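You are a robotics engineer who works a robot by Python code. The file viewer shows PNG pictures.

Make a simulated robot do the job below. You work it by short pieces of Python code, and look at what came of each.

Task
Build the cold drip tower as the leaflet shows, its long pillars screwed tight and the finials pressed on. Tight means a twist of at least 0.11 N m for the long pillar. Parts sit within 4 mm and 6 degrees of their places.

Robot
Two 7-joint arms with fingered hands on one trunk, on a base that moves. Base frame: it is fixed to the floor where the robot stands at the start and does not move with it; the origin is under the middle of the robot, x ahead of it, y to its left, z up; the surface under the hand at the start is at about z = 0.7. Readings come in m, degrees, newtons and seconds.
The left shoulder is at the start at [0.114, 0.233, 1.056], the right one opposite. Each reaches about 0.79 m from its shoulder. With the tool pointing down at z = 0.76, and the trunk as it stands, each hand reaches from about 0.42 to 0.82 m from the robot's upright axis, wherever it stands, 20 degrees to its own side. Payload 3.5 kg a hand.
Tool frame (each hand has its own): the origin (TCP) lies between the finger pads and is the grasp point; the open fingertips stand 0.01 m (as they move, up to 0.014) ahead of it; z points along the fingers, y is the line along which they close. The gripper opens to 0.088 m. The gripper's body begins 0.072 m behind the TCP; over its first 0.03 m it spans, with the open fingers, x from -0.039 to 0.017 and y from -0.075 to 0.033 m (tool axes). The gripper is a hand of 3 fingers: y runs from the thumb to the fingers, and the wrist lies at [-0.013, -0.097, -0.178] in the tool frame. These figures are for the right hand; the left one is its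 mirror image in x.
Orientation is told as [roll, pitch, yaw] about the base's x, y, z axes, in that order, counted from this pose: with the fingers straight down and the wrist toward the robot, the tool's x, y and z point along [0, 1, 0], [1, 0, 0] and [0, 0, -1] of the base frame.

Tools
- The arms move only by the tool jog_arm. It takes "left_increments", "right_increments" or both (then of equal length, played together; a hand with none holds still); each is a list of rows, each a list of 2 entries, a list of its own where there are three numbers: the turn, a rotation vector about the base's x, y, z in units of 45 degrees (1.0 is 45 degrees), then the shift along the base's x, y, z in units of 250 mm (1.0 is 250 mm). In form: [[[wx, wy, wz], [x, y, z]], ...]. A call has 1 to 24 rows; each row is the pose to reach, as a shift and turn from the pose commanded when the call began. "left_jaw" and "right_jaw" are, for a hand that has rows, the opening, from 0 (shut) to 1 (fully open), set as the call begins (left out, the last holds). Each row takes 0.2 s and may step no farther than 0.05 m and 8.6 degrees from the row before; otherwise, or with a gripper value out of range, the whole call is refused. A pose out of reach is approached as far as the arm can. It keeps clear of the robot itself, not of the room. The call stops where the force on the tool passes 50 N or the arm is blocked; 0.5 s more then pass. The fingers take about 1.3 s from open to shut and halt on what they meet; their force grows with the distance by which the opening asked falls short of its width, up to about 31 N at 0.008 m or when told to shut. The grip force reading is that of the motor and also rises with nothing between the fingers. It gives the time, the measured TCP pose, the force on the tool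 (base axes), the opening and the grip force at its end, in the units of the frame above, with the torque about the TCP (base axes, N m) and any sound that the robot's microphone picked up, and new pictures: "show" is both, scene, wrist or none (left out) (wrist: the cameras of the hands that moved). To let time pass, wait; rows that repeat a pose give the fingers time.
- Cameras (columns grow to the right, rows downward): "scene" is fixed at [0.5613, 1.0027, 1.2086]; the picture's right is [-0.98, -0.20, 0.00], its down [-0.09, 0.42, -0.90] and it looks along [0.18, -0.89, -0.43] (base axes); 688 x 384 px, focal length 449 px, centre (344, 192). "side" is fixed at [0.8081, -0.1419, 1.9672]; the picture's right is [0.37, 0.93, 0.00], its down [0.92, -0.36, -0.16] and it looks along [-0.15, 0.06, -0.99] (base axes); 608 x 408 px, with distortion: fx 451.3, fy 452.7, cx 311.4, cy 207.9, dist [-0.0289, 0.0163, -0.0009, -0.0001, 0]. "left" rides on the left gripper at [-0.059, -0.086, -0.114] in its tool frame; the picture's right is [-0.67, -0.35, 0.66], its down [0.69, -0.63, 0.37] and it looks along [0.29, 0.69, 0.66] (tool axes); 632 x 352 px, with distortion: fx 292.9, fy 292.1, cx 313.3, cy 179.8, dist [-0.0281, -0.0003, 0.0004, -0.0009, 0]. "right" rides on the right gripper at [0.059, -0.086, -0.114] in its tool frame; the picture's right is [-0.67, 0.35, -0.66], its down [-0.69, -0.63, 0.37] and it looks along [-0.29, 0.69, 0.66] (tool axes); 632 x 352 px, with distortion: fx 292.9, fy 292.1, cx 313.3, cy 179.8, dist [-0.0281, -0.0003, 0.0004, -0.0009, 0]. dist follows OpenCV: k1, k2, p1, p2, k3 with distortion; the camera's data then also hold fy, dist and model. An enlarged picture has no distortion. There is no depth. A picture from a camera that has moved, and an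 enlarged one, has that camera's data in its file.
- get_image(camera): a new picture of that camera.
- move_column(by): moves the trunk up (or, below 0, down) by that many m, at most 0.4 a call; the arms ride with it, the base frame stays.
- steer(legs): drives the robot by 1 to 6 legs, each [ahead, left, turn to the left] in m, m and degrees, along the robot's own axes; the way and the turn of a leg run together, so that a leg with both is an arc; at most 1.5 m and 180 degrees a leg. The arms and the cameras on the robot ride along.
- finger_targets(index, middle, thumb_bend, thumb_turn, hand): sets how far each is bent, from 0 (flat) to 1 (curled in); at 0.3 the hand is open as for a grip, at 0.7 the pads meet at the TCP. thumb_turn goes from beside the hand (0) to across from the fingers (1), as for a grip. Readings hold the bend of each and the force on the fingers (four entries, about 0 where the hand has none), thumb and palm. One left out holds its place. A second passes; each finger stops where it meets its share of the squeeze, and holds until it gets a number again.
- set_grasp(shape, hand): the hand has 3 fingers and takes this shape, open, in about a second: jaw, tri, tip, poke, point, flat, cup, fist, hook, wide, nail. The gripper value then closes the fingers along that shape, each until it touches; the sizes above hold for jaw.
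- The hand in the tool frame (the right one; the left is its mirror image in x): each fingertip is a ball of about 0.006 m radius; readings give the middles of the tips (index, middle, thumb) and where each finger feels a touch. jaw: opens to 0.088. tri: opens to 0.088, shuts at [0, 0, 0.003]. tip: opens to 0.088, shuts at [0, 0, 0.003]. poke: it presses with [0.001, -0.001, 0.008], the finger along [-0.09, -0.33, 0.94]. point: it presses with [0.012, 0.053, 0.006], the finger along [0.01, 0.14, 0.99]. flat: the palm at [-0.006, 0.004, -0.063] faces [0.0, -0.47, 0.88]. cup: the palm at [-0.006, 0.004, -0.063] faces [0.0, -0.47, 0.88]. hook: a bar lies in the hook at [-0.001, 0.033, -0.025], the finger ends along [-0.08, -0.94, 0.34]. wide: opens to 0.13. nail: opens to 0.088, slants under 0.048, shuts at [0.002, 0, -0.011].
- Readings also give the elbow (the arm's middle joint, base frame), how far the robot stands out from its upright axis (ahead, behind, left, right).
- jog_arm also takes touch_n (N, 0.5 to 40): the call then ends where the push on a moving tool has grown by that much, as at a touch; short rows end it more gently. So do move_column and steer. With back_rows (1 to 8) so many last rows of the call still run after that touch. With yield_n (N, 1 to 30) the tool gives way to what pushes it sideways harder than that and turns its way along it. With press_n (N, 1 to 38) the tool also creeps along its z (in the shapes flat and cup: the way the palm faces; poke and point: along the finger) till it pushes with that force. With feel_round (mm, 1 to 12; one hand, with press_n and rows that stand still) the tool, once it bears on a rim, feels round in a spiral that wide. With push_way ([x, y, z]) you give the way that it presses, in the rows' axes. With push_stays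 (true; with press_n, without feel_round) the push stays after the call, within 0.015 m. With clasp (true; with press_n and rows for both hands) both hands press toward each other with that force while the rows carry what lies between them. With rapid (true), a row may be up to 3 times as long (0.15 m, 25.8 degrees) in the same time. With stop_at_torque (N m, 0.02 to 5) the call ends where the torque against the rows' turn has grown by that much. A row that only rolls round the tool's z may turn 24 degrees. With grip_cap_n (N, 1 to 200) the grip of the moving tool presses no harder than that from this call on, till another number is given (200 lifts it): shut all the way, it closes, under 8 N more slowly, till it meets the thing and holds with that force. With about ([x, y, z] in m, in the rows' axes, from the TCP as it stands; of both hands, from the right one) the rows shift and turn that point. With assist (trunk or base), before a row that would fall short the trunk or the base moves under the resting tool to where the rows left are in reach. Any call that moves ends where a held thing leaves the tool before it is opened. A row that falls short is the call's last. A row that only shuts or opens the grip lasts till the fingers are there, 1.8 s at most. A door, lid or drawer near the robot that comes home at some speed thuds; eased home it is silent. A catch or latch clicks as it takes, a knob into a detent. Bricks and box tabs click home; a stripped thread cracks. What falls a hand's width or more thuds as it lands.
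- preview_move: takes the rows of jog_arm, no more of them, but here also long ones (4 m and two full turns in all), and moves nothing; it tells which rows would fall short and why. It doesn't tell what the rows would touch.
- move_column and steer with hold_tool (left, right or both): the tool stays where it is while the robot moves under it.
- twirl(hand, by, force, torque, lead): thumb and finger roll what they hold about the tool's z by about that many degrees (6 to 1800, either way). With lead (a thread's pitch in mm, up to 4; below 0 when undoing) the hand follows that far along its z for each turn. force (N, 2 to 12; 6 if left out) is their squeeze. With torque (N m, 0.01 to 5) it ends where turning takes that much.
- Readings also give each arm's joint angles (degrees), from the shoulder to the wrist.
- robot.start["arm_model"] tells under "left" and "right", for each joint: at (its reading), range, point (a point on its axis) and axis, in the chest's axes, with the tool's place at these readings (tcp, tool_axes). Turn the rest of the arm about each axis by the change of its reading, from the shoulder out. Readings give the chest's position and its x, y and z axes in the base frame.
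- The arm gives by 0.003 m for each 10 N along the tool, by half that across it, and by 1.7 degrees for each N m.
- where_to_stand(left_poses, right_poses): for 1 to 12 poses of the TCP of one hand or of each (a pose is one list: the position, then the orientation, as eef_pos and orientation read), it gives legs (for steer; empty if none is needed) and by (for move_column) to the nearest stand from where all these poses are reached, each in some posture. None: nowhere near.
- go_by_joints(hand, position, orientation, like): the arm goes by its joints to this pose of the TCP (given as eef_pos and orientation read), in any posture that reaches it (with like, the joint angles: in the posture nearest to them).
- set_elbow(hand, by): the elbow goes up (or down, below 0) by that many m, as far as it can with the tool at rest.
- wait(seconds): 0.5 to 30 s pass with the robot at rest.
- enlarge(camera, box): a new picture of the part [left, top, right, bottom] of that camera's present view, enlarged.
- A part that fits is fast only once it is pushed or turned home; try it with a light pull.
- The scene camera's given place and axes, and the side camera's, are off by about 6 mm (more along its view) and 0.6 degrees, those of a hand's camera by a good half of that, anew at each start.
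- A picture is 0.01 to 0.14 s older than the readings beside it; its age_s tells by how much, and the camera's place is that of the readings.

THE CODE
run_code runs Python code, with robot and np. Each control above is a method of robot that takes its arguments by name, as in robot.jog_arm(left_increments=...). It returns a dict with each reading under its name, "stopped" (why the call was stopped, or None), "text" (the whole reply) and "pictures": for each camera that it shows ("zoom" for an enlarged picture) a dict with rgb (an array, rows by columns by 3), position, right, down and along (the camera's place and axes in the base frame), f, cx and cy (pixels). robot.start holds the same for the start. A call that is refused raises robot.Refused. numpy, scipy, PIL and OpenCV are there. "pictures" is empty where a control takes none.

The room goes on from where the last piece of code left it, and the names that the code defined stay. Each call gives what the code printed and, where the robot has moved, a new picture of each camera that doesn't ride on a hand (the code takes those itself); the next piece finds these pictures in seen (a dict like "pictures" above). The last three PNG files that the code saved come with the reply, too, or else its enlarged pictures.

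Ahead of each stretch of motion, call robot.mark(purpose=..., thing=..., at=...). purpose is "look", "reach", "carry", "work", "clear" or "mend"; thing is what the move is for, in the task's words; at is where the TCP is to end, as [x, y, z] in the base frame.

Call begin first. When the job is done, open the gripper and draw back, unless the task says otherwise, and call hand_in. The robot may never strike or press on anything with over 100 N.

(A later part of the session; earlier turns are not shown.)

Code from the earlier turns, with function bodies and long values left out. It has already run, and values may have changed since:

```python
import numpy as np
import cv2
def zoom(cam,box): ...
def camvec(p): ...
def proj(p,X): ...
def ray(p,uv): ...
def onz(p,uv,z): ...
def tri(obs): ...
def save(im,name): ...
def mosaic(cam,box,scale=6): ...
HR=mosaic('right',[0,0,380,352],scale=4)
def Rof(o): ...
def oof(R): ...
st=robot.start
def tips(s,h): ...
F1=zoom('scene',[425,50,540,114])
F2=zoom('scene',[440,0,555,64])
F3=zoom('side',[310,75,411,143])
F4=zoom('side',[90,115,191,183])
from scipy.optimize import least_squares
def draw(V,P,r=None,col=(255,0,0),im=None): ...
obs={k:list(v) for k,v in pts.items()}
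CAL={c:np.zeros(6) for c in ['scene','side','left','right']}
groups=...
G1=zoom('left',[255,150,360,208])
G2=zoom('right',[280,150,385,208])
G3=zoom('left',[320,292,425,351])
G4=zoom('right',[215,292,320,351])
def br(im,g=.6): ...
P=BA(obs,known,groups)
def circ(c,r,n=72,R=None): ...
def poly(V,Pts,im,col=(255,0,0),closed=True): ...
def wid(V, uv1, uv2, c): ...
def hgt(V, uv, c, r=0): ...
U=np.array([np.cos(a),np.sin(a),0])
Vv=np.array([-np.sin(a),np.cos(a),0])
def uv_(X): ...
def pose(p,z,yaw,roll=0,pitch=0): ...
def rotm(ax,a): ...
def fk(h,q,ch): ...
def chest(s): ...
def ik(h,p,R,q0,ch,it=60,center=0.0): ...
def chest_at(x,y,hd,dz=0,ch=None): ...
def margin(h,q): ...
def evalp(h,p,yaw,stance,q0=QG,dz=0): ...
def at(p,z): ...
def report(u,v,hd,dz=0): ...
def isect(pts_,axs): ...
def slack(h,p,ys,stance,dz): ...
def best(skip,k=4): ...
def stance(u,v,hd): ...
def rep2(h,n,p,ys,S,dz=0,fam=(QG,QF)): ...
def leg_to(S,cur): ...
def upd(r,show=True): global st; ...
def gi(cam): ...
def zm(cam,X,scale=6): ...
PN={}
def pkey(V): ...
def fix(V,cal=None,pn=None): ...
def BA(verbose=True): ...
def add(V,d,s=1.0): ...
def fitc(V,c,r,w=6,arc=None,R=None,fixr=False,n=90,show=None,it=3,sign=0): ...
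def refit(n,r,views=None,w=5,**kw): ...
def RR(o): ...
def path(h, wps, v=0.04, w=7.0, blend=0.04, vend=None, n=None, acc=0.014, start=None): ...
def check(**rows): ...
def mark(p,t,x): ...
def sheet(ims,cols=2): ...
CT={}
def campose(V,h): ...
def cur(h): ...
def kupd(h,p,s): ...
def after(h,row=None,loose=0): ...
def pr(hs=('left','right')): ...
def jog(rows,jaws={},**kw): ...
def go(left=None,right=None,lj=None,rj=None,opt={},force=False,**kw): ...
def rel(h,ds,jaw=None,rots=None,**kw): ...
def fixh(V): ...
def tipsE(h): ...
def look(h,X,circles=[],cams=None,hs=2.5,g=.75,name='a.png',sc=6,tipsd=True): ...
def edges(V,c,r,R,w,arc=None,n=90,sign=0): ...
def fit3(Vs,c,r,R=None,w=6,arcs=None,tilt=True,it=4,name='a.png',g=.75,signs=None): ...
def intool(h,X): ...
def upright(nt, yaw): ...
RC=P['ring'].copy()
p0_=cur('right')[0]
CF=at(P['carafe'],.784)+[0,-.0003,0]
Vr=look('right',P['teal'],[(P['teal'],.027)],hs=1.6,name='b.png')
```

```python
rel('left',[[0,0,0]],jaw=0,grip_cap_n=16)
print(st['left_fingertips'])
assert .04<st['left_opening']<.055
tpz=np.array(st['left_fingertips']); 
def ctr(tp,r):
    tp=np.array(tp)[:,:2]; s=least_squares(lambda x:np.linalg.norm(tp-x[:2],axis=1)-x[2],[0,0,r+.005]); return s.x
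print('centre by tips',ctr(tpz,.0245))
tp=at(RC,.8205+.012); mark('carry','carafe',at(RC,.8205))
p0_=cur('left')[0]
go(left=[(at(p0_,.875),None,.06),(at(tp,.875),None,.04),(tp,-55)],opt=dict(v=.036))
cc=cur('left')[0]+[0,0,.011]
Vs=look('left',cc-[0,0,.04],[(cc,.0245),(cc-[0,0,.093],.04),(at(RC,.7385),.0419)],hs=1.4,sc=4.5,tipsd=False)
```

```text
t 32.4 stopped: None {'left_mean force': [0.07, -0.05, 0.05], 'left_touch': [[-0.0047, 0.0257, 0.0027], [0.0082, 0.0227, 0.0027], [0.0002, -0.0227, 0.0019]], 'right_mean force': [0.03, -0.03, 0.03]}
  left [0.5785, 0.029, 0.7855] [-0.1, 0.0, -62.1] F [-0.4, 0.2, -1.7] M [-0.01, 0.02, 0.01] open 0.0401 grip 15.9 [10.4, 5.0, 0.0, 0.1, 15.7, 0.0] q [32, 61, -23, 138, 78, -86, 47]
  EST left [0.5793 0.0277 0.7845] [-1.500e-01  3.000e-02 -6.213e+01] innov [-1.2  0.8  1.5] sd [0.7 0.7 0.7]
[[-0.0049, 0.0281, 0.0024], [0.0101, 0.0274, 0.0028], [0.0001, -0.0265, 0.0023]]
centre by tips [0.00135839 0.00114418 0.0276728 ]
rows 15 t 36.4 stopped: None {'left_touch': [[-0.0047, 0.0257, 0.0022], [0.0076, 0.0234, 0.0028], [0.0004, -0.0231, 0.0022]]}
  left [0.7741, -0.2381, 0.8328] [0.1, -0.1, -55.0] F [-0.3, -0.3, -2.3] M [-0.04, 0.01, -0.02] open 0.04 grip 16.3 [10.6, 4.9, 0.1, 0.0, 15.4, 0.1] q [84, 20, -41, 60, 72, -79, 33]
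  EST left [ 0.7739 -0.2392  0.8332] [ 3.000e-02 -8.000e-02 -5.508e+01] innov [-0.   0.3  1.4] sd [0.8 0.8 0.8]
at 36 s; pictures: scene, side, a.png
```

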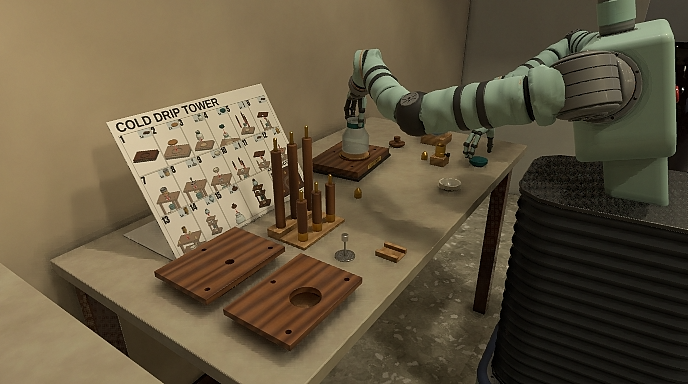

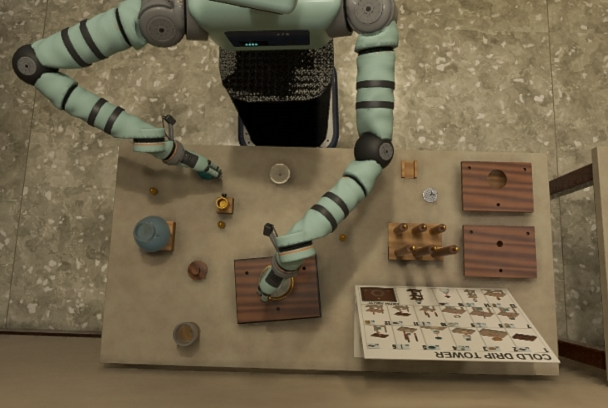

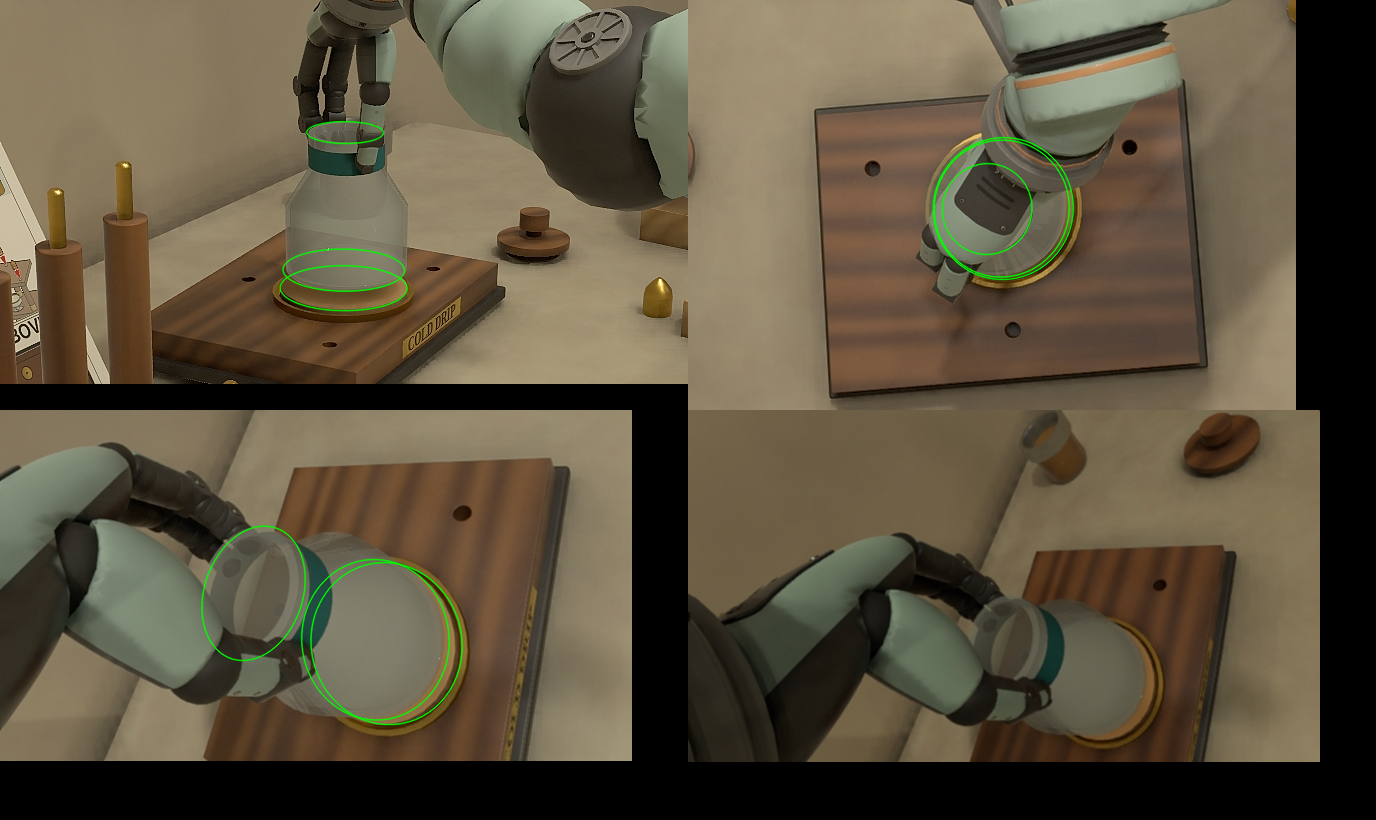

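```python
V1=zm('scene',cc-[0,0,.06],6); V3=fixh(zm('left',cc-[0,0,.07],2.2)); V2=zm('side',cc-[0,0,.09],6)
c,Rn=fit3([V1,V2,V3],cc-[0.001,0,.093],.04,w=4,arcs=[[(20,180)],[(20,80)],[(150,290)]],tilt=False,name='b.png')
print((c-RC)*1e3)
```

```text
circle [ 0.7713 -0.2368  0.7525] normal [0. 0. 1.] res 0.62
[-2.53477232  2.54293339 16.38074296]
at 36 s; pictures: b.png
```

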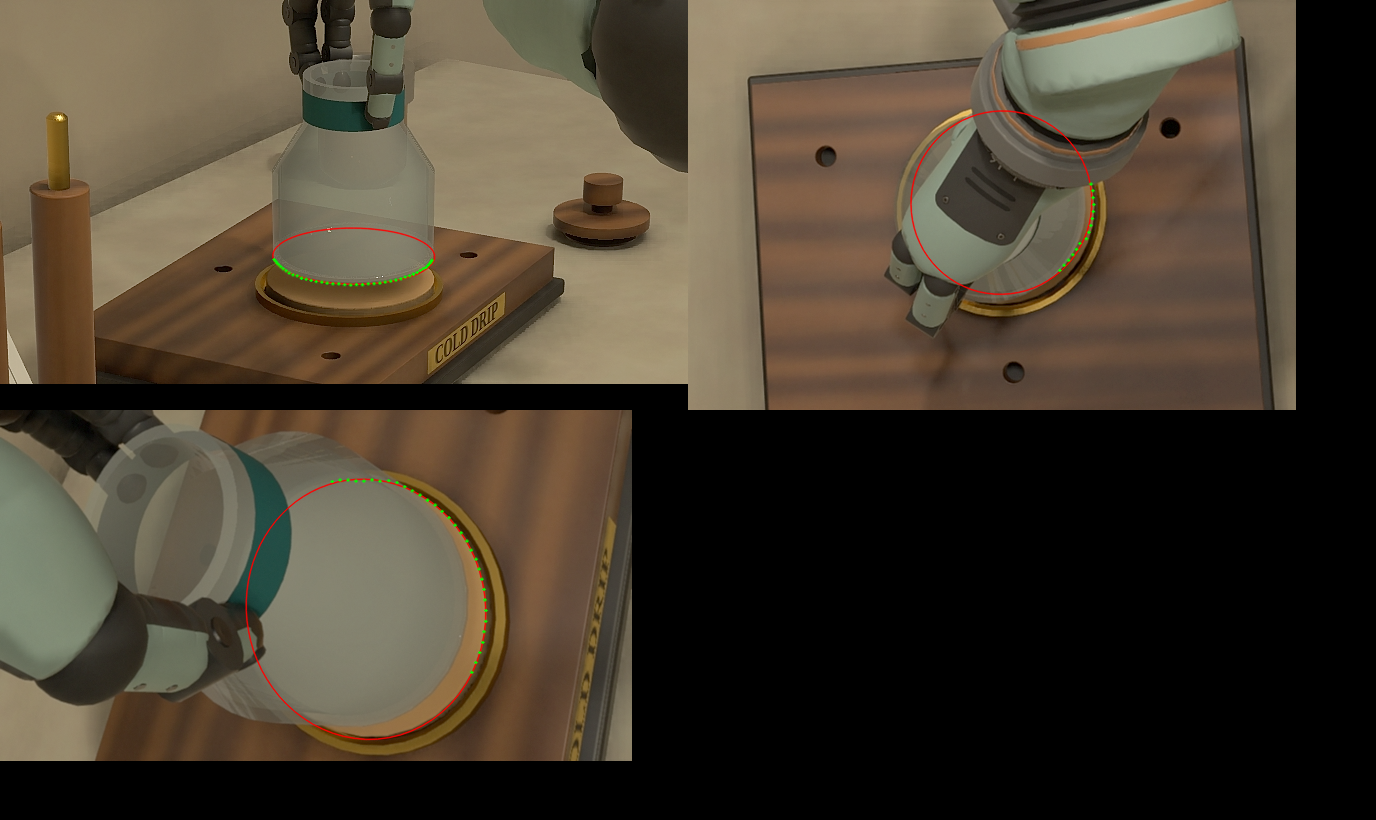

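```python
for uv in [(467,180),(460,230),(440,265),(405,290),(455,120),(430,87)]: 
    X=onz(fix(V3),uv,.7515); print((X-RC)[:2].round(4),np.linalg.norm((X-RC)[:2]).round(4))
c,Rn=fit3([V1,V3],at(RC,.752)+[-.001,.003,0],.0395,w=4,arcs=[[(20,180)],[(160,270)]],tilt=False,name='b.png',signs=[0,1])
print((c-RC)*1e3)
c2,Rn=fit3([V1,Vs[2]],cc,.0245,w=4,arcs=[[(-10,170)],[(170,330)]],tilt=False,name='a.png')
print((c2-RC)*1e3)
save(cv2.resize(br(V3['rgb']),None,fx=2,fy=2),'c.png')
```

```text
[-0.0378  0.0005] 0.0378
[-0.0346  0.0142] 0.0374
[-0.0283  0.0237] 0.0369
[-0.0179  0.031 ] 0.0358
[-0.0362 -0.0172] 0.0401
[-0.0297 -0.0282] 0.041
circle [ 0.773  -0.2371  0.7519] normal [0. 0. 1.] res 0.49
[-0.84150384  2.23721939 15.82783944]
circle [ 0.7759 -0.2388  0.845 ] normal [0. 0. 1.] res 0.46
[  2.05316159   0.51022558 108.9474627 ]
at 36 s; pictures: b.png, a.png, c.png
```

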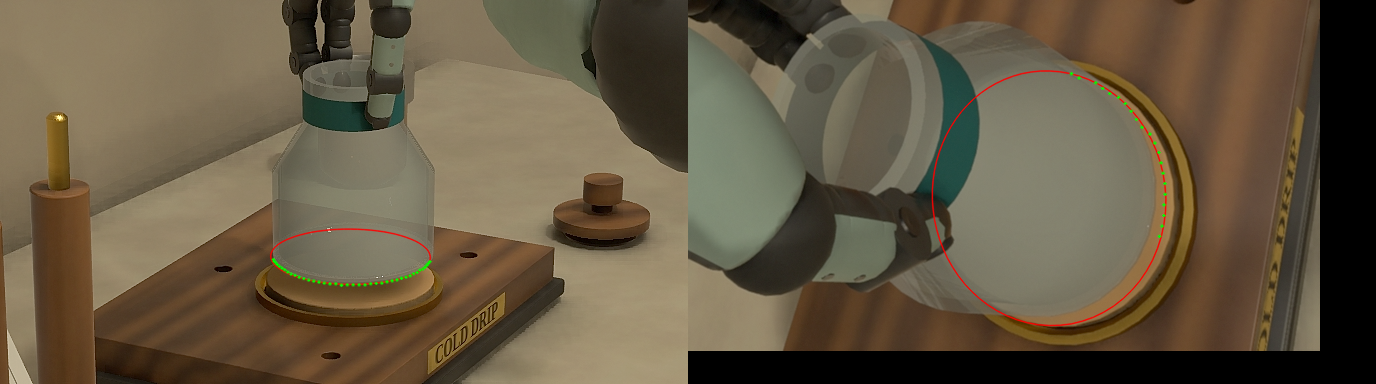

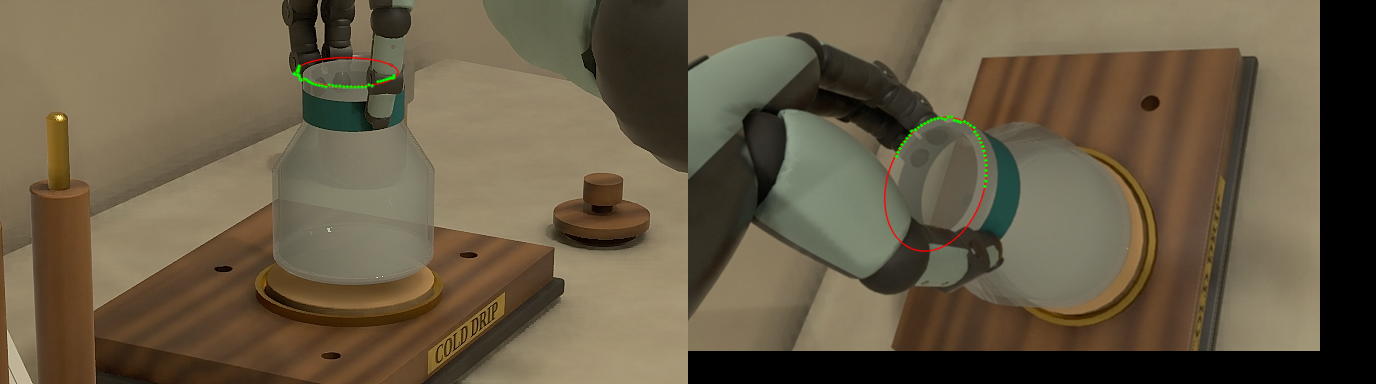

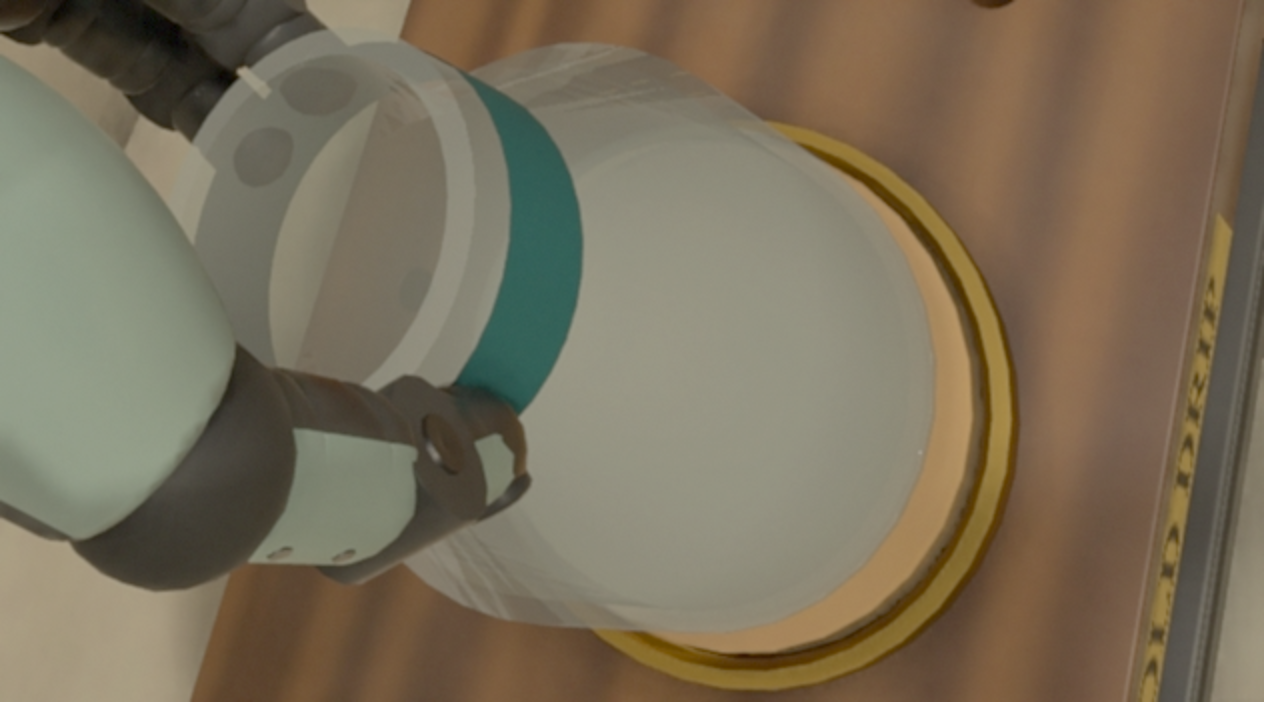

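```python
def circfit(V,uvs,z,r=None):
    X=np.array([onz(fix(V),u,z) for u in uvs])[:,:2]
    s=least_squares(lambda x:np.linalg.norm(X-x[:2],axis=1)-(r or x[2]),np.r_[X.mean(0)+(RC[:2]-X.mean(0))*0,r or .03] if r is None else np.r_[ctr(X,r)[:2],r]); return s.x,np.abs(s.fun).max()
im=br(V3['rgb']); cr,rr,_,e=fitc(V3,RC+[.001,-.001,0],.0445,w=4,arc=[(120,240)],sign=1,fixr=True,show=im); print('ring in hand cam',(cr-RC)*1e3,rr,e)
save(im,'a.png')
X=np.array([onz(fix(V3),np.array(u)/2,.752) for u in [(934,360),(921,455),(880,548),(810,607),(730,632),(912,270),(872,205)]])
s=least_squares(lambda x:np.linalg.norm(X[:,:2]-x,axis=1)-.0395,RC[:2]); print((s.x-RC[:2])*1e3,(s.x-cr[:2])*1e3,s.fun.round(4))
print('scene body',wid(V1,(273,245),(434,245),RC),'neck',wid(V1,(303,115),(404,115),RC),'ring',wid(V1,(256,284),(443,284),RC))
d=ray(fix(V1),(350,245)); print('lateral dir',-d[1]/np.hypot(*d[:2]),d[0]/np.hypot(*d[:2]))
```

```text
ring in hand cam [ 0.70155708 -2.24444259  0.        ] 0.0445 1.1266517522715722
[ 1.43546595 -0.09694961] [0.73390887 2.14749297] [-0.0001 -0.0006  0.0001  0.0002  0.0003  0.0001  0.0004]
scene body (np.float64(0.07967028573031781), np.float64(0.0020853221589907656)) neck (np.float64(0.04891756124573468), np.float64(0.0014040682350844186)) ring (np.float64(0.09314270510388892), np.float64(0.00029959873374994783))
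lateral dir 0.9850384630779682 0.1723346345253739
at 36 s; pictures: a.png
```

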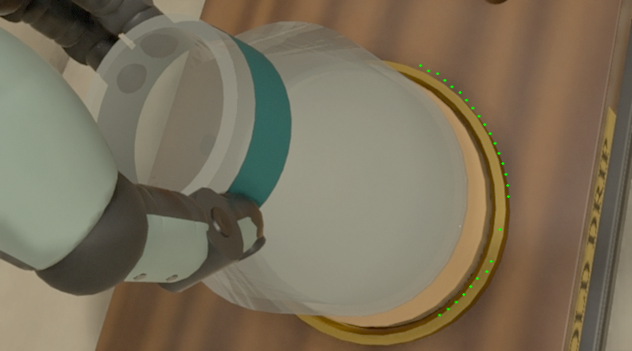

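```python
HL3=mosaic('left',[280,20,632,330],scale=3.5)
def down(h,d,dz,step=.003,tn=3,**kw):
    n=int(np.ceil(dz/step)); d=np.array([d[0],d[1],0.])
    return rel(h,[d*min(1,(i+1)/2)+[0,0,-dz*(i+1)/n] for i in range(n)],touch_n=tn,**kw)
down('left',[.0016,0],.019,tn=3)
V1=zm('scene',at(RC,.78),6); print(wid(V1,(273,245),(434,245),RC))
save(sheet([br(V1['rgb']),br(zm('side',at(RC,.74))['rgb'])]),'a.png')
save(draw(fix(HL3),np.array(list(P.values()))),'b.png')
```

```text
t 38.2 stopped: stopped in row 7 (left hand): the force on the tool changed by as much as was asked; the commanded pose now lies on the row's line, as far along as the tool got {'left_touch': [[-0.0051, 0.0246, 0.0031], [0.0078, 0.0234, 0.0037], [-0.0002, -0.023, 0.0019]], 'stopped in row 7 (left hand)': "the force on the tool changed by as much as was asked; the commanded pose now lies on the row's line, as far along as the tool got"}
  left [0.7751, -0.239, 0.8238] [0.2, -0.1, -55.0] F [0.4, 0.4, 0.3] M [0.02, -0.03, 0.07] open 0.04 grip 16.3 [11.2, 5.3, 0.1, 0.1, 15.8, 0.0] q [84, 20, -41, 58, 72, -78, 32]
  EST left [ 0.7753 -0.2392  0.8231] [  0.06  -0.07 -55.06] innov [-0.3 -0.   8.9] sd [0.8 0.8 1.1]
(np.float64(0.07975127615062844), np.float64(0.002118420373429575))
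at 38 s; pictures: scene, side, a.png, b.png
```

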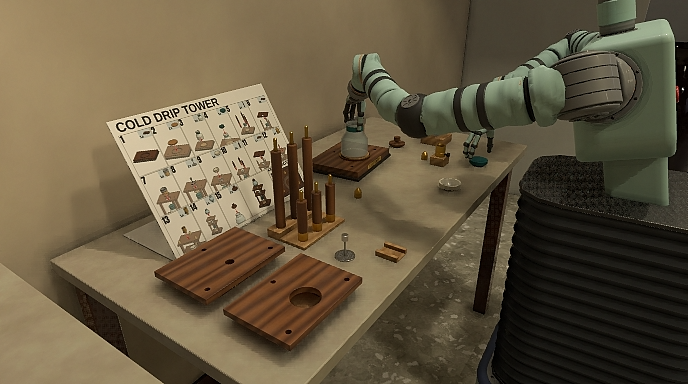

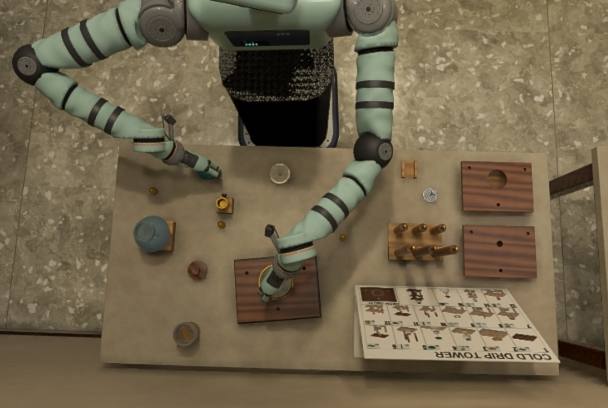

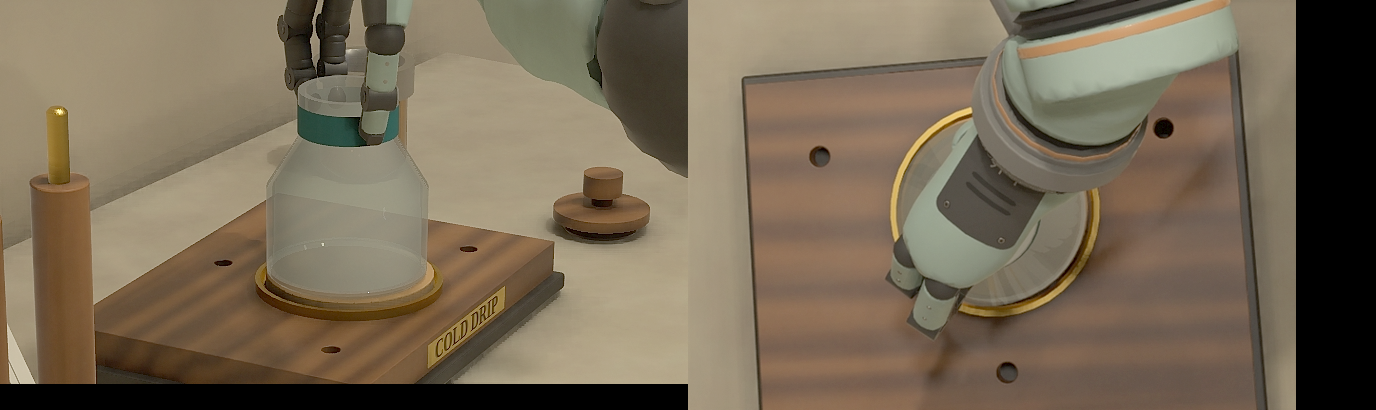

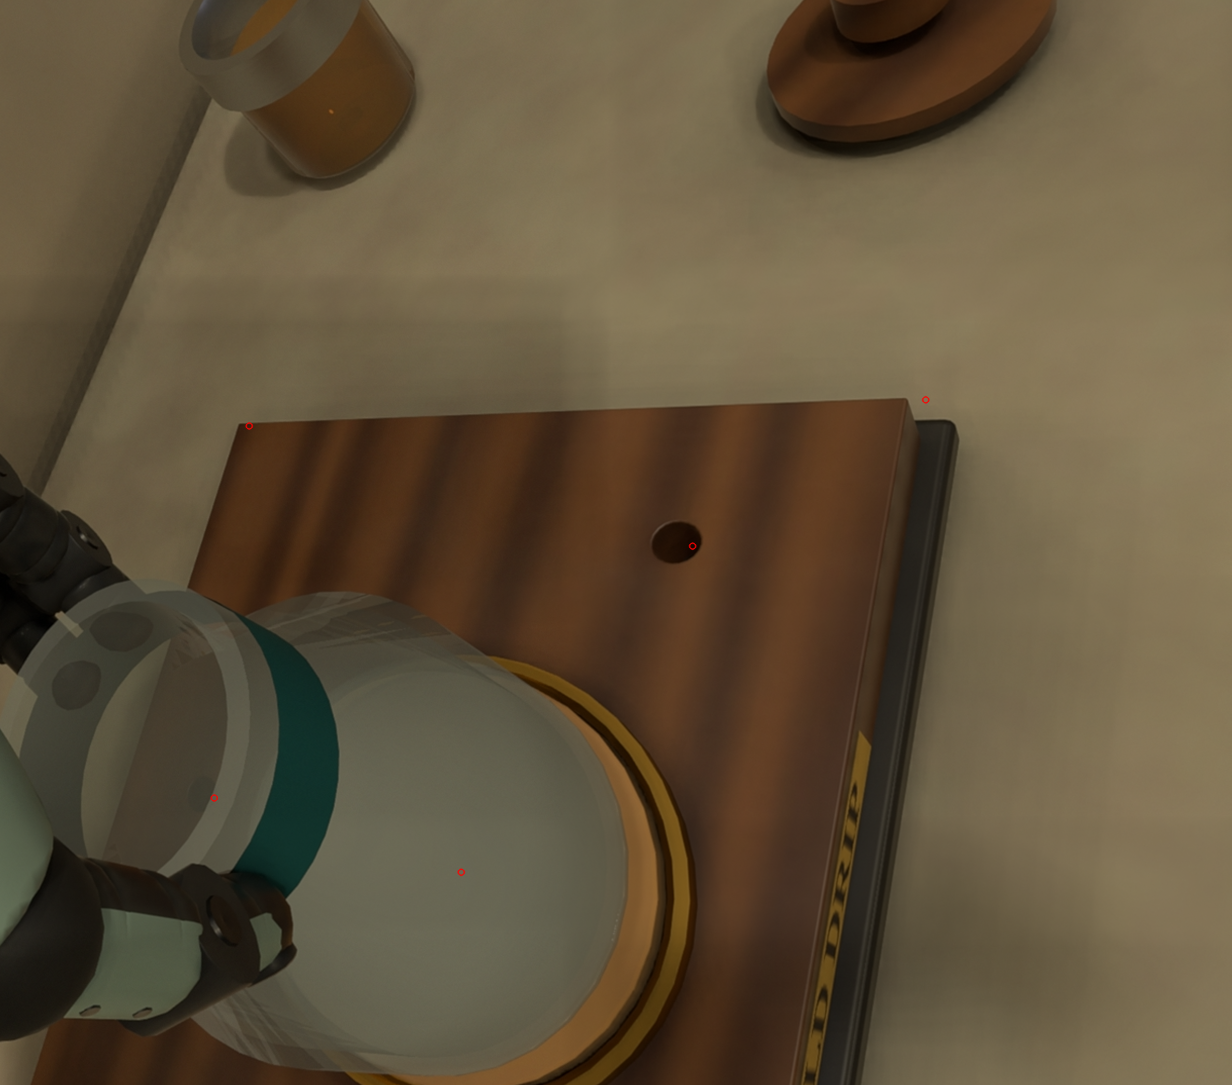

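```python
s0=robot.start
def tipsV(V,h,s): p,R=campose(V,h); return p+np.array(s[h+'_fingertips'])@R.T
tl=tipsV(G1,'left',s0); tr=tipsV(G2,'right',s0)
tlw=(tl+tips(s0,'left'))/2; trw=(tr+tips(s0,'right'))/2
known=[(tlw[2],F1,(451,306),4),(tlw[1],F1,(143,305),4),(trw[0],F2,(201,674-384),4),(tlw[0],F3,(281,315),5),(tlw[1],F3,(317,303),5),(trw[0],F4,(367,720-410),5),(trw[1],F4,(334,737-410),5),
(tl[0],G1,(285,139),6),(tl[1],G1,(201,233),6),(tl[2],G3,(336,252),10),(tr[0],G2,(283,128),6),(tr[1],G2,(364,218),6),(tr[2],G4,(264,212),10)]
import inspect
def BA(verbose=True):
    cams=list(CAL); names=list(obs)
    X0=np.array([P[n] if n in P else tri([(fix(o[0]),o[1]) for o in obs[n]])[0] for n in names])
    views={}; sp={}
    for i,n in enumerate(names):
        for o in obs[n]: views.setdefault(id(o[0]),[o[0],[],[],[]]); w=views[id(o[0])]; w[1].append(i); w[2].append(o[1]); w[3].append(o[2] if len(o)>2 else 1.0); sp[pkey(o[0])]=o[0].get('sp',.0014)
    keys=sorted({pkey(w[0]) for w in views.values()}-{None}); nk=len(keys)
    def res(x,lab=None):
        cal={c:x[6*i:6*i+6] for i,c in enumerate(cams)}; pn={k:x[24+6*i:30+6*i] for i,k in enumerate(keys)}; X=x[24+6*nk:].reshape(-1,3)
        r=[]
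        for V,idx,uv,sg in views.values():
            e=proj(fix(V,cal,pn),X[idx])-np.array(uv); en=e/np.array(sg)[:,None]; r.append(en.ravel())
            if lab is not None: lab+=[(names[i],V['cam'],ee.round(1)) for i,ee,n_ in zip(idx,e,en) if np.linalg.norm(n_)>2]
        for Pk,V,uv,s in known:
            e=proj(fix(V,cal,{}),Pk)[0]-uv; r.append(e/s)
            if lab is not None and np.linalg.norm(e/s)>1: lab.append(('known',V['cam'],e.round(1)))
        for g in groups:
            z=X[[names.index(n) for n in g],2]; r.append((z-z.mean())/0.0002)
        for c in cams:
            k=1 if c in('scene','side') else .55
            r+=[cal[c][:3]/(np.array([.004,.004,.007])*k),cal[c][3:]/(np.radians(.45)*k)]
        for k in keys: r+=[pn[k][:3]/sp[k],pn[k][3:]/np.radians(.1)]
        return np.concatenate(r)
    s=least_squares(res,np.r_[np.concatenate([CAL[c] for c in cams]),np.concatenate([PN.get(k,np.zeros(6)) for k in keys]),X0.ravel()],loss='soft_l1',f_scale=1.5,x_scale=1e-3,max_nfev=20)
    for i,c in enumerate(cams): CAL[c]=s.x[6*i:6*i+6].copy()
    for i,k in enumerate(keys): PN[k]=s.x[24+6*i:30+6*i].copy()
    newP=dict(zip(names,s.x[24+6*nk:].reshape(-1,3)))
    lab=[];res(s.x,lab)
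    if verbose:
        for l in lab: print(l)
        sd=np.sqrt(np.diag(np.linalg.inv(s.jac.T@s.jac)))
        for i,c in enumerate(cams): print(c,(CAL[c][:3]*1e3).round(1),np.degrees(CAL[c][3:]).round(2),'sd',(sd[6*i:6*i+3]*1e3).round(1),np.degrees(sd[6*i+3:6*i+6]).round(2))
        for k in keys: print(k[0],np.array(k[1:]),(PN[k][:3]*1e3).round(1),np.degrees(PN[k][3:]).round(2))
        print('sd first pt',(sd[24+6*nk:27+6*nk]*1e3).round(2))
        for n in ['hR','hL','hB','cork','L1','t3']: print(n,newP[n].round(4),((newP[n]-P[n])*1e3).round(1))
    P.update(newP)
# views placed by the estimated hand pose
def byEST(V,p,o):
    h=V['cam']; R=Rof(o); W=dict(V.get('raw',V)); W['position']=np.array(p)+R@CT[h][0]; W['right'],W['down'],W['along']=(R@CT[h][1]).T; W.pop('Rc',None); W['sp']=.0008; return W
HL3e=byEST(HL3,[.7739,-.2392,.8332],[.03,-.08,-55.08])
c,r_,uv,e=fitc(HL3e,onz(fix(HL3e),(676,542),.7317),.0046,w=4,sign=1); print(uv,r_,e)
add(HL3e,dict(hR=uv),1); add(HL3e,dict(bFR=(907,398),bBR=(240,423)),1.5)
Vr[2]['sp']=.0008
c,r_,uv,e=fitc(Vr[2],P['teal'],.0269,w=2,arc=[(-60,130)],fixr=True); print(uv,e,(c-P['teal'])*1e3); add(Vr[2],dict(teal=uv),1)
BA()
RC=P['ring'].copy(); print(RC,P['teal'])
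```

```text
(np.float64(675.9061357122574), np.float64(542.1397244800069)) 0.00468463031276486 0.2436168825994083
(np.float64(321.511763191235), np.float64(172.70688565518907)) 0.22964390143164326 [0.52930436 0.00582963 0.        ]
('globetop', 'side', array([-1. , -2.5]))
('bFL', 'side', array([-2.1, -0.3]))
('hL', 'left', array([3. , 0.6]))
('carafe', 'left', array([-0.2, -2.2]))
('bFL', 'left', array([-2.5,  1.6]))
('bBL', 'left', array([ 1.1, -2.1]))
('known', 'left', array([6.1, 1.1]))
('known', 'left', array([-13.9,  -6.4]))
('known', 'right', array([-1.5,  7.8]))
('known', 'right', array([-8.9, -5.4]))
('known', 'right', array([11.3, -5.3]))
scene [ 4.7 -4.  -5. ] [-0.23  0.2   0.14] sd [1.9 1.4 2.4] [0.06 0.08 0.06]
side [ 0.2 -0.6  2.6] [-0.3  -0.36 -0.02] sd [1.6 1.7 1.9] [0.08 0.07 0.08]
left [-0.5 -2.5  1.9] [-0.08  0.1   0.25] sd [0.6 0.6 0.9] [0.13 0.12 0.1 ]
right [-1.7  0.3 -0.2] [0.11 0.1  0.18] sd [0.5 0.6 0.9] [0.11 0.11 0.1 ]
left [0.3912 0.0172 1.1067] [-2.2 -1.1  1. ] [-0.05  0.02  0.01]
left [ 0.4973 -0.1058  1.1064] [ 0.4  0.1 -0.1] [ 0.04 -0.05  0.02]
left [ 0.6762 -0.2024  0.947 ] [ 0.6  0.1 -0.9] [-0.    0.04 -0.  ]
right [ 0.307  -0.3334  0.8534] [-0.   0.5 -0.1] [-0.02 -0.   -0.  ]
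right [ 0.314  -0.4054  1.146 ] [ 0.2 -0.6 -0.1] [-0.02 -0.02  0.  ]
right [ 0.323  -0.326   1.1446] [ 0.3 -0.  -0.8] [-0.01  0.1   0.1 ]
right [ 0.5943 -0.461   1.0542] [ 0.4 -0.1 -0.4] [ 0.07 -0.01 -0.05]
sd first pt [0.76 0.62 0.87]
hR [ 0.7237 -0.3052  0.7304] [ 0.7 -0.3 -1.3]
hL [ 0.7686 -0.156   0.7305] [ 0.7 -0.1 -1.3]
hB [ 0.8437 -0.2599  0.7303] [ 0.8 -0.1 -1.3]
cork [ 0.6914 -0.5888  0.7083] [ 0.8 -0.3 -1.3]
L1 [0.8227 0.0993 0.9224] [ 0.7 -0.1 -1.2]
t3 [0.9682 0.3364 0.7377] [ 0.8  0.4 -1.5]
[ 0.77464653 -0.23949598  0.73479507] [ 0.40934116 -0.31388754  0.71830748]
at 38 s; pictures: none, as the robot has not moved
```

```python
ZT=.7007
def W_(u,v,z): return U*u+Vv*v+np.array([0,0,z])
p0_=cur('left')[0]; wp=W_(.655,.38,.97)
mark('clear','carafe',wp)
rows=path('left',[(at(p0_,.93),None,.06),(wp,-25)])
rows=[[[0,0,0],[0,0,0]]]*2+rows; print(len(rows),check(left=rows))
jog({'left':rows},{'left':.75})
TG=at(P['teal'],.7165)
mark('reach','teal funnel lid',TG)
Rg=Rof([0,0,45])
go(right=[(TG-Rg@[-.001,-.0005,0],45)],opt=dict(v=.012,acc=.007))
Vr=look('right',P['teal'],[(P['teal'],.027)],hs=1.6,name='b.png')
```

```text
17 True
t 43.6 stopped: None {}
  left [0.7511, 0.0962, 0.9686] [0.2, 0.0, -24.9] F [0.5, -0.3, -0.2] M [-0.01, 0.01, -0.01] open 0.0661 grip 0.0 [0.1, 0.0, 0.0, 0.0, 0.0, 0.0] q [62, 75, -19, 113, 102, -107, 73]
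  EST left [0.751  0.0957 0.9692] [ 9.000e-02  1.000e-02 -2.505e+01] innov [-0.3 -0.3 -1.3] sd [0.8 0.8 0.9]
rows 5 t 44.9 stopped: None {}
  right [0.4092, -0.3126, 0.7158] [0.1, 0.1, 45.3] F [-0.7, 0.2, -0.1] M [0.02, -0.02, 0.01] open 0.0756 grip 0.2 [0.0, 0.1, 0.0, 0.0, 0.1, 0.0] q [44, 85, -59, 132, 77, -38, 5]
  EST right [ 0.409  -0.3127  0.7158] [ 0.05  0.07 45.32] innov [ 0.1  0.4 -1.9] sd [0.7 0.7 0.7]
at 45 s; pictures: scene, side, b.png
```

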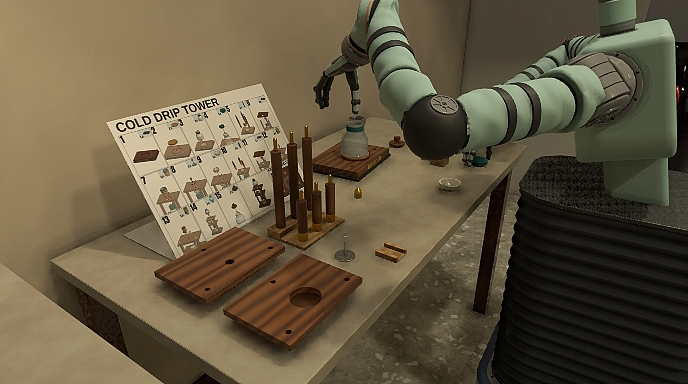

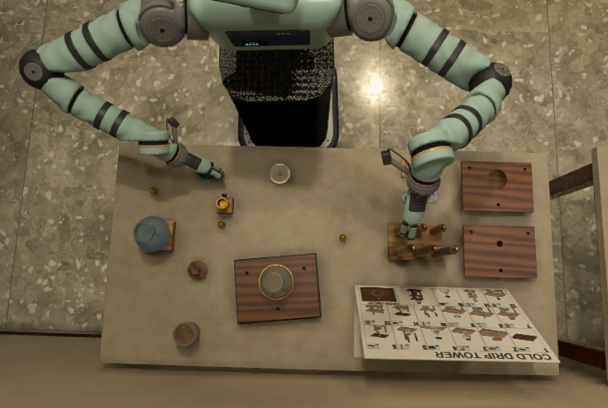

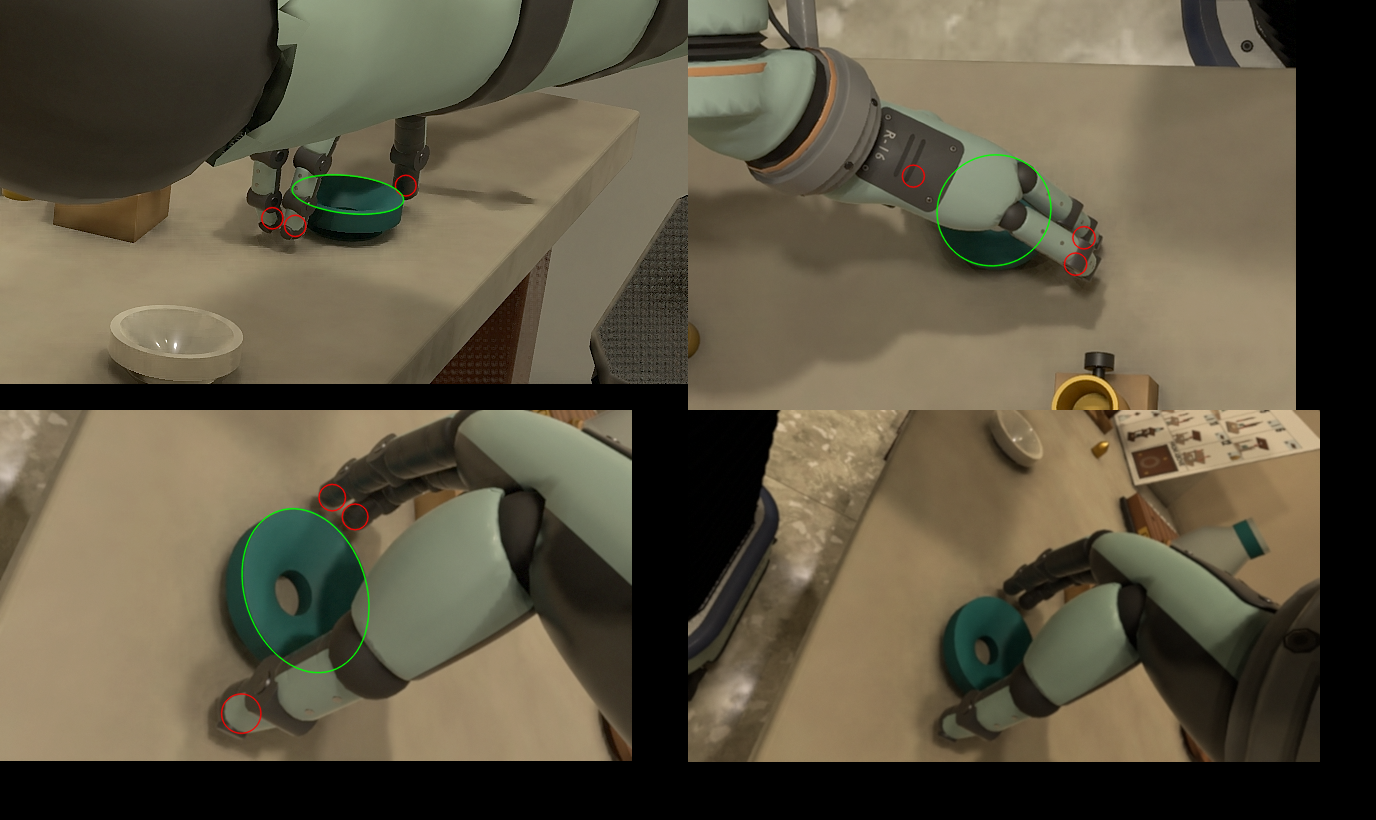

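```python
ct=at(RC,.8315)
Vc=[zm('scene',ct),zm('side',ct)]
ct,_=fit3(Vc,ct+[.001,0,0],.0245,w=3,tilt=False,name='c.png'); print((ct-RC)*1e3)
rel('right',[[0,0,0]],jaw=0,grip_cap_n=10)
print(st['right_fingertips'],ctr(st['right_fingertips'],.027))
assert .04<st['right_opening']<.06
o=ctr(st['right_fingertips'],.027); off=np.array([o[0],o[1],-.0025])
Rg=Rof([0,0,-5]); tp=at(ct,.8575)-Rg@off; mark('carry','teal funnel lid',at(tp,.84))
p0_=cur('right')[0]
go(right=[(at(p0_,.80)+[.0,.0,0],45,.05),(np.array([.60,-.27,.885]),None,.08),(at(tp,.885),None,.025),(tp,Rg)])
cc=cur('right')[0]+cur('right')[1]@off
Vs=look('right',cc-[0,0,.015],[(cc,.0269),(ct,.0245)],hs=2,tipsd=False)
```

```text
circle [ 0.7755 -0.2384  0.8323] normal [0. 0. 1.] res 0.5
[ 0.81792278  1.12364909 97.46428492]
t 46.6 stopped: None {'left_mean force': [-0.1, -0.08, -0.12], 'right_mean force': [-0.03, 0.14, -0.19], 'right_touch': [[0.0048, 0.0254, 0.0034], [-0.007, 0.0254, 0.0036], [0.0014, -0.0263, 0.0034]]}
  right [0.4093, -0.3126, 0.7159] [0.1, 0.1, 45.3] F [0.5, 0.3, -0.3] M [-0.01, 0.05, -0.01] open 0.048 grip 9.9 [3.3, 2.0, 0.1, 0.1, 4.9, 0.1] q [44, 85, -59, 132, 77, -38, 5]
  EST right [ 0.4091 -0.3126  0.7155] [ 0.05  0.07 45.32] innov [ 0.1  0.2 -1. ] sd [0.6 0.6 0.6]
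[[0.005, 0.0294, 0.0038], [-0.0092, 0.0297, 0.0042], [-0.0001, -0.0322, 0.0031]] [-0.00274479 -0.00096991  0.03134188]
rows 16 t 50.8 stopped: None {'right_touch': [[0.0046, 0.025, 0.0033], [-0.0081, 0.0247, 0.0035], [0.0001, -0.0269, 0.0028]]}
  right [0.7769, -0.2379, 0.8563] [-0.2, -0.1, -5.4] F [-0.1, 0.1, -0.2] M [0.02, -0.02, 0.02] open 0.0454 grip 9.8 [5.6, 3.4, 0.0, 0.1, 9.0, 0.0] q [96, 30, -65, 66, 78, -77, 66]
  EST right [ 0.7764 -0.2365  0.8552] [-0.18 -0.05 -5.35] innov [-0.4 -1.4  0.4] sd [0.8 0.8 0.8]
at 51 s; pictures: scene, side, c.png, a.png
```

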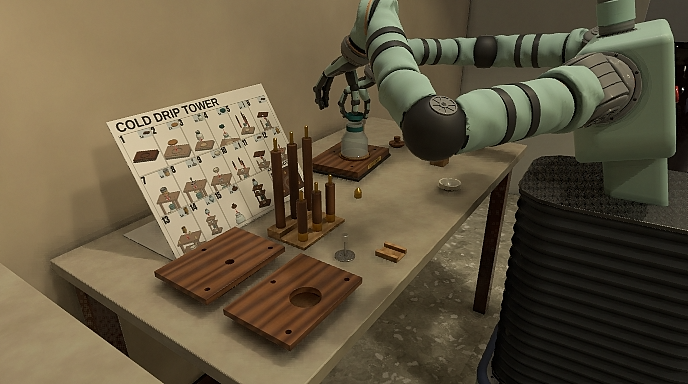

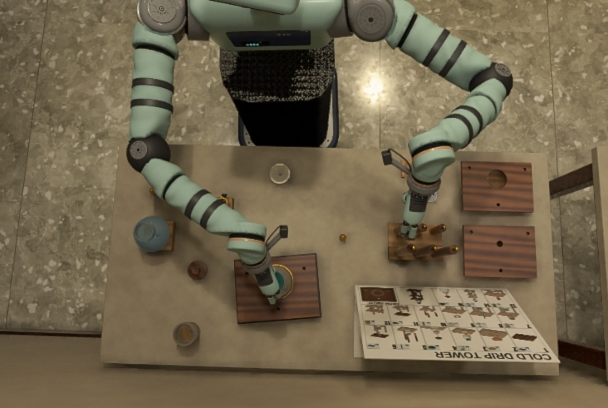

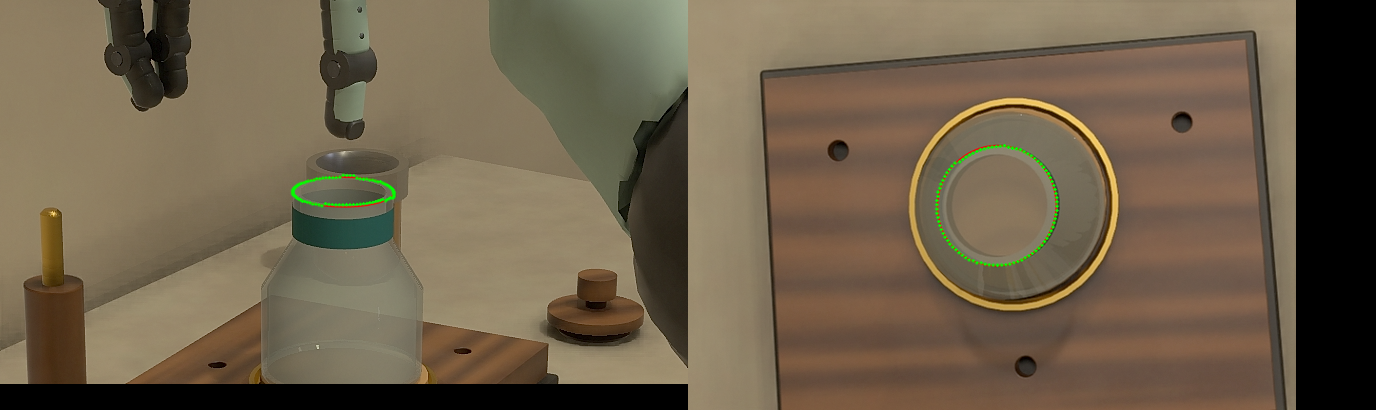

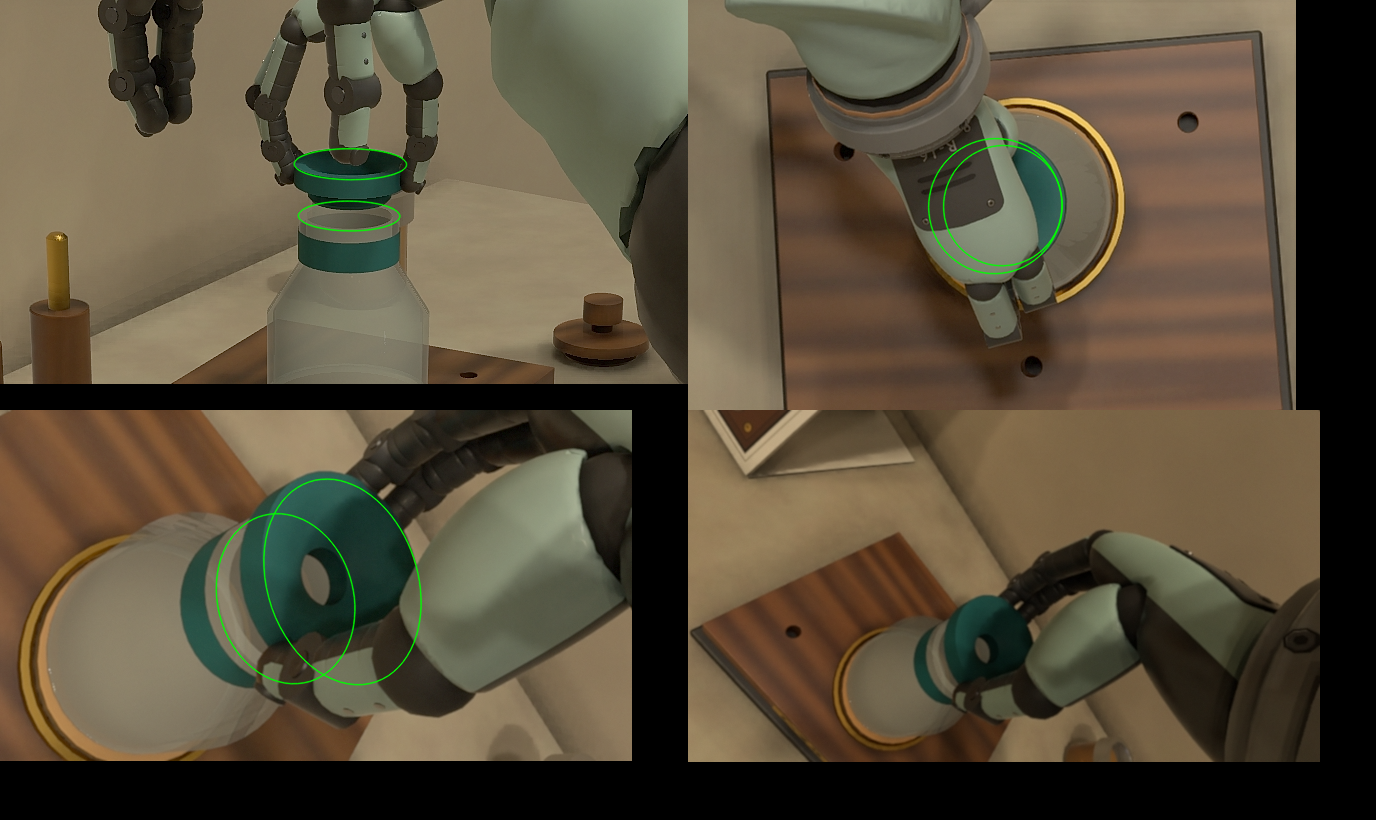

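```python
V3=fixh(zm('right',cc-[0,0,.008],2.6))
c,Rn=fit3([Vs[0],Vs[1],V3],cc+[.001,.001,0],.0269,w=3,arcs=[[(-60,240)],[(30,120)],[(-30,150)]],tilt=True,name='b.png')
print((c-ct)*1e3, intool('right',c))
z=zoom('scene',[335,105,375,135]); save(sheet([br(z['rgb']),br(V3['rgb'])]),'a.png')
```

```text
circle [ 0.7755 -0.2368  0.8594] normal [ 0.004 -0.034  0.999] res 0.51
[ 0.02755617  1.57816387 27.13083734] [-0.00041331 -0.00090772 -0.00418494]
at 51 s; pictures: b.png, a.png
```

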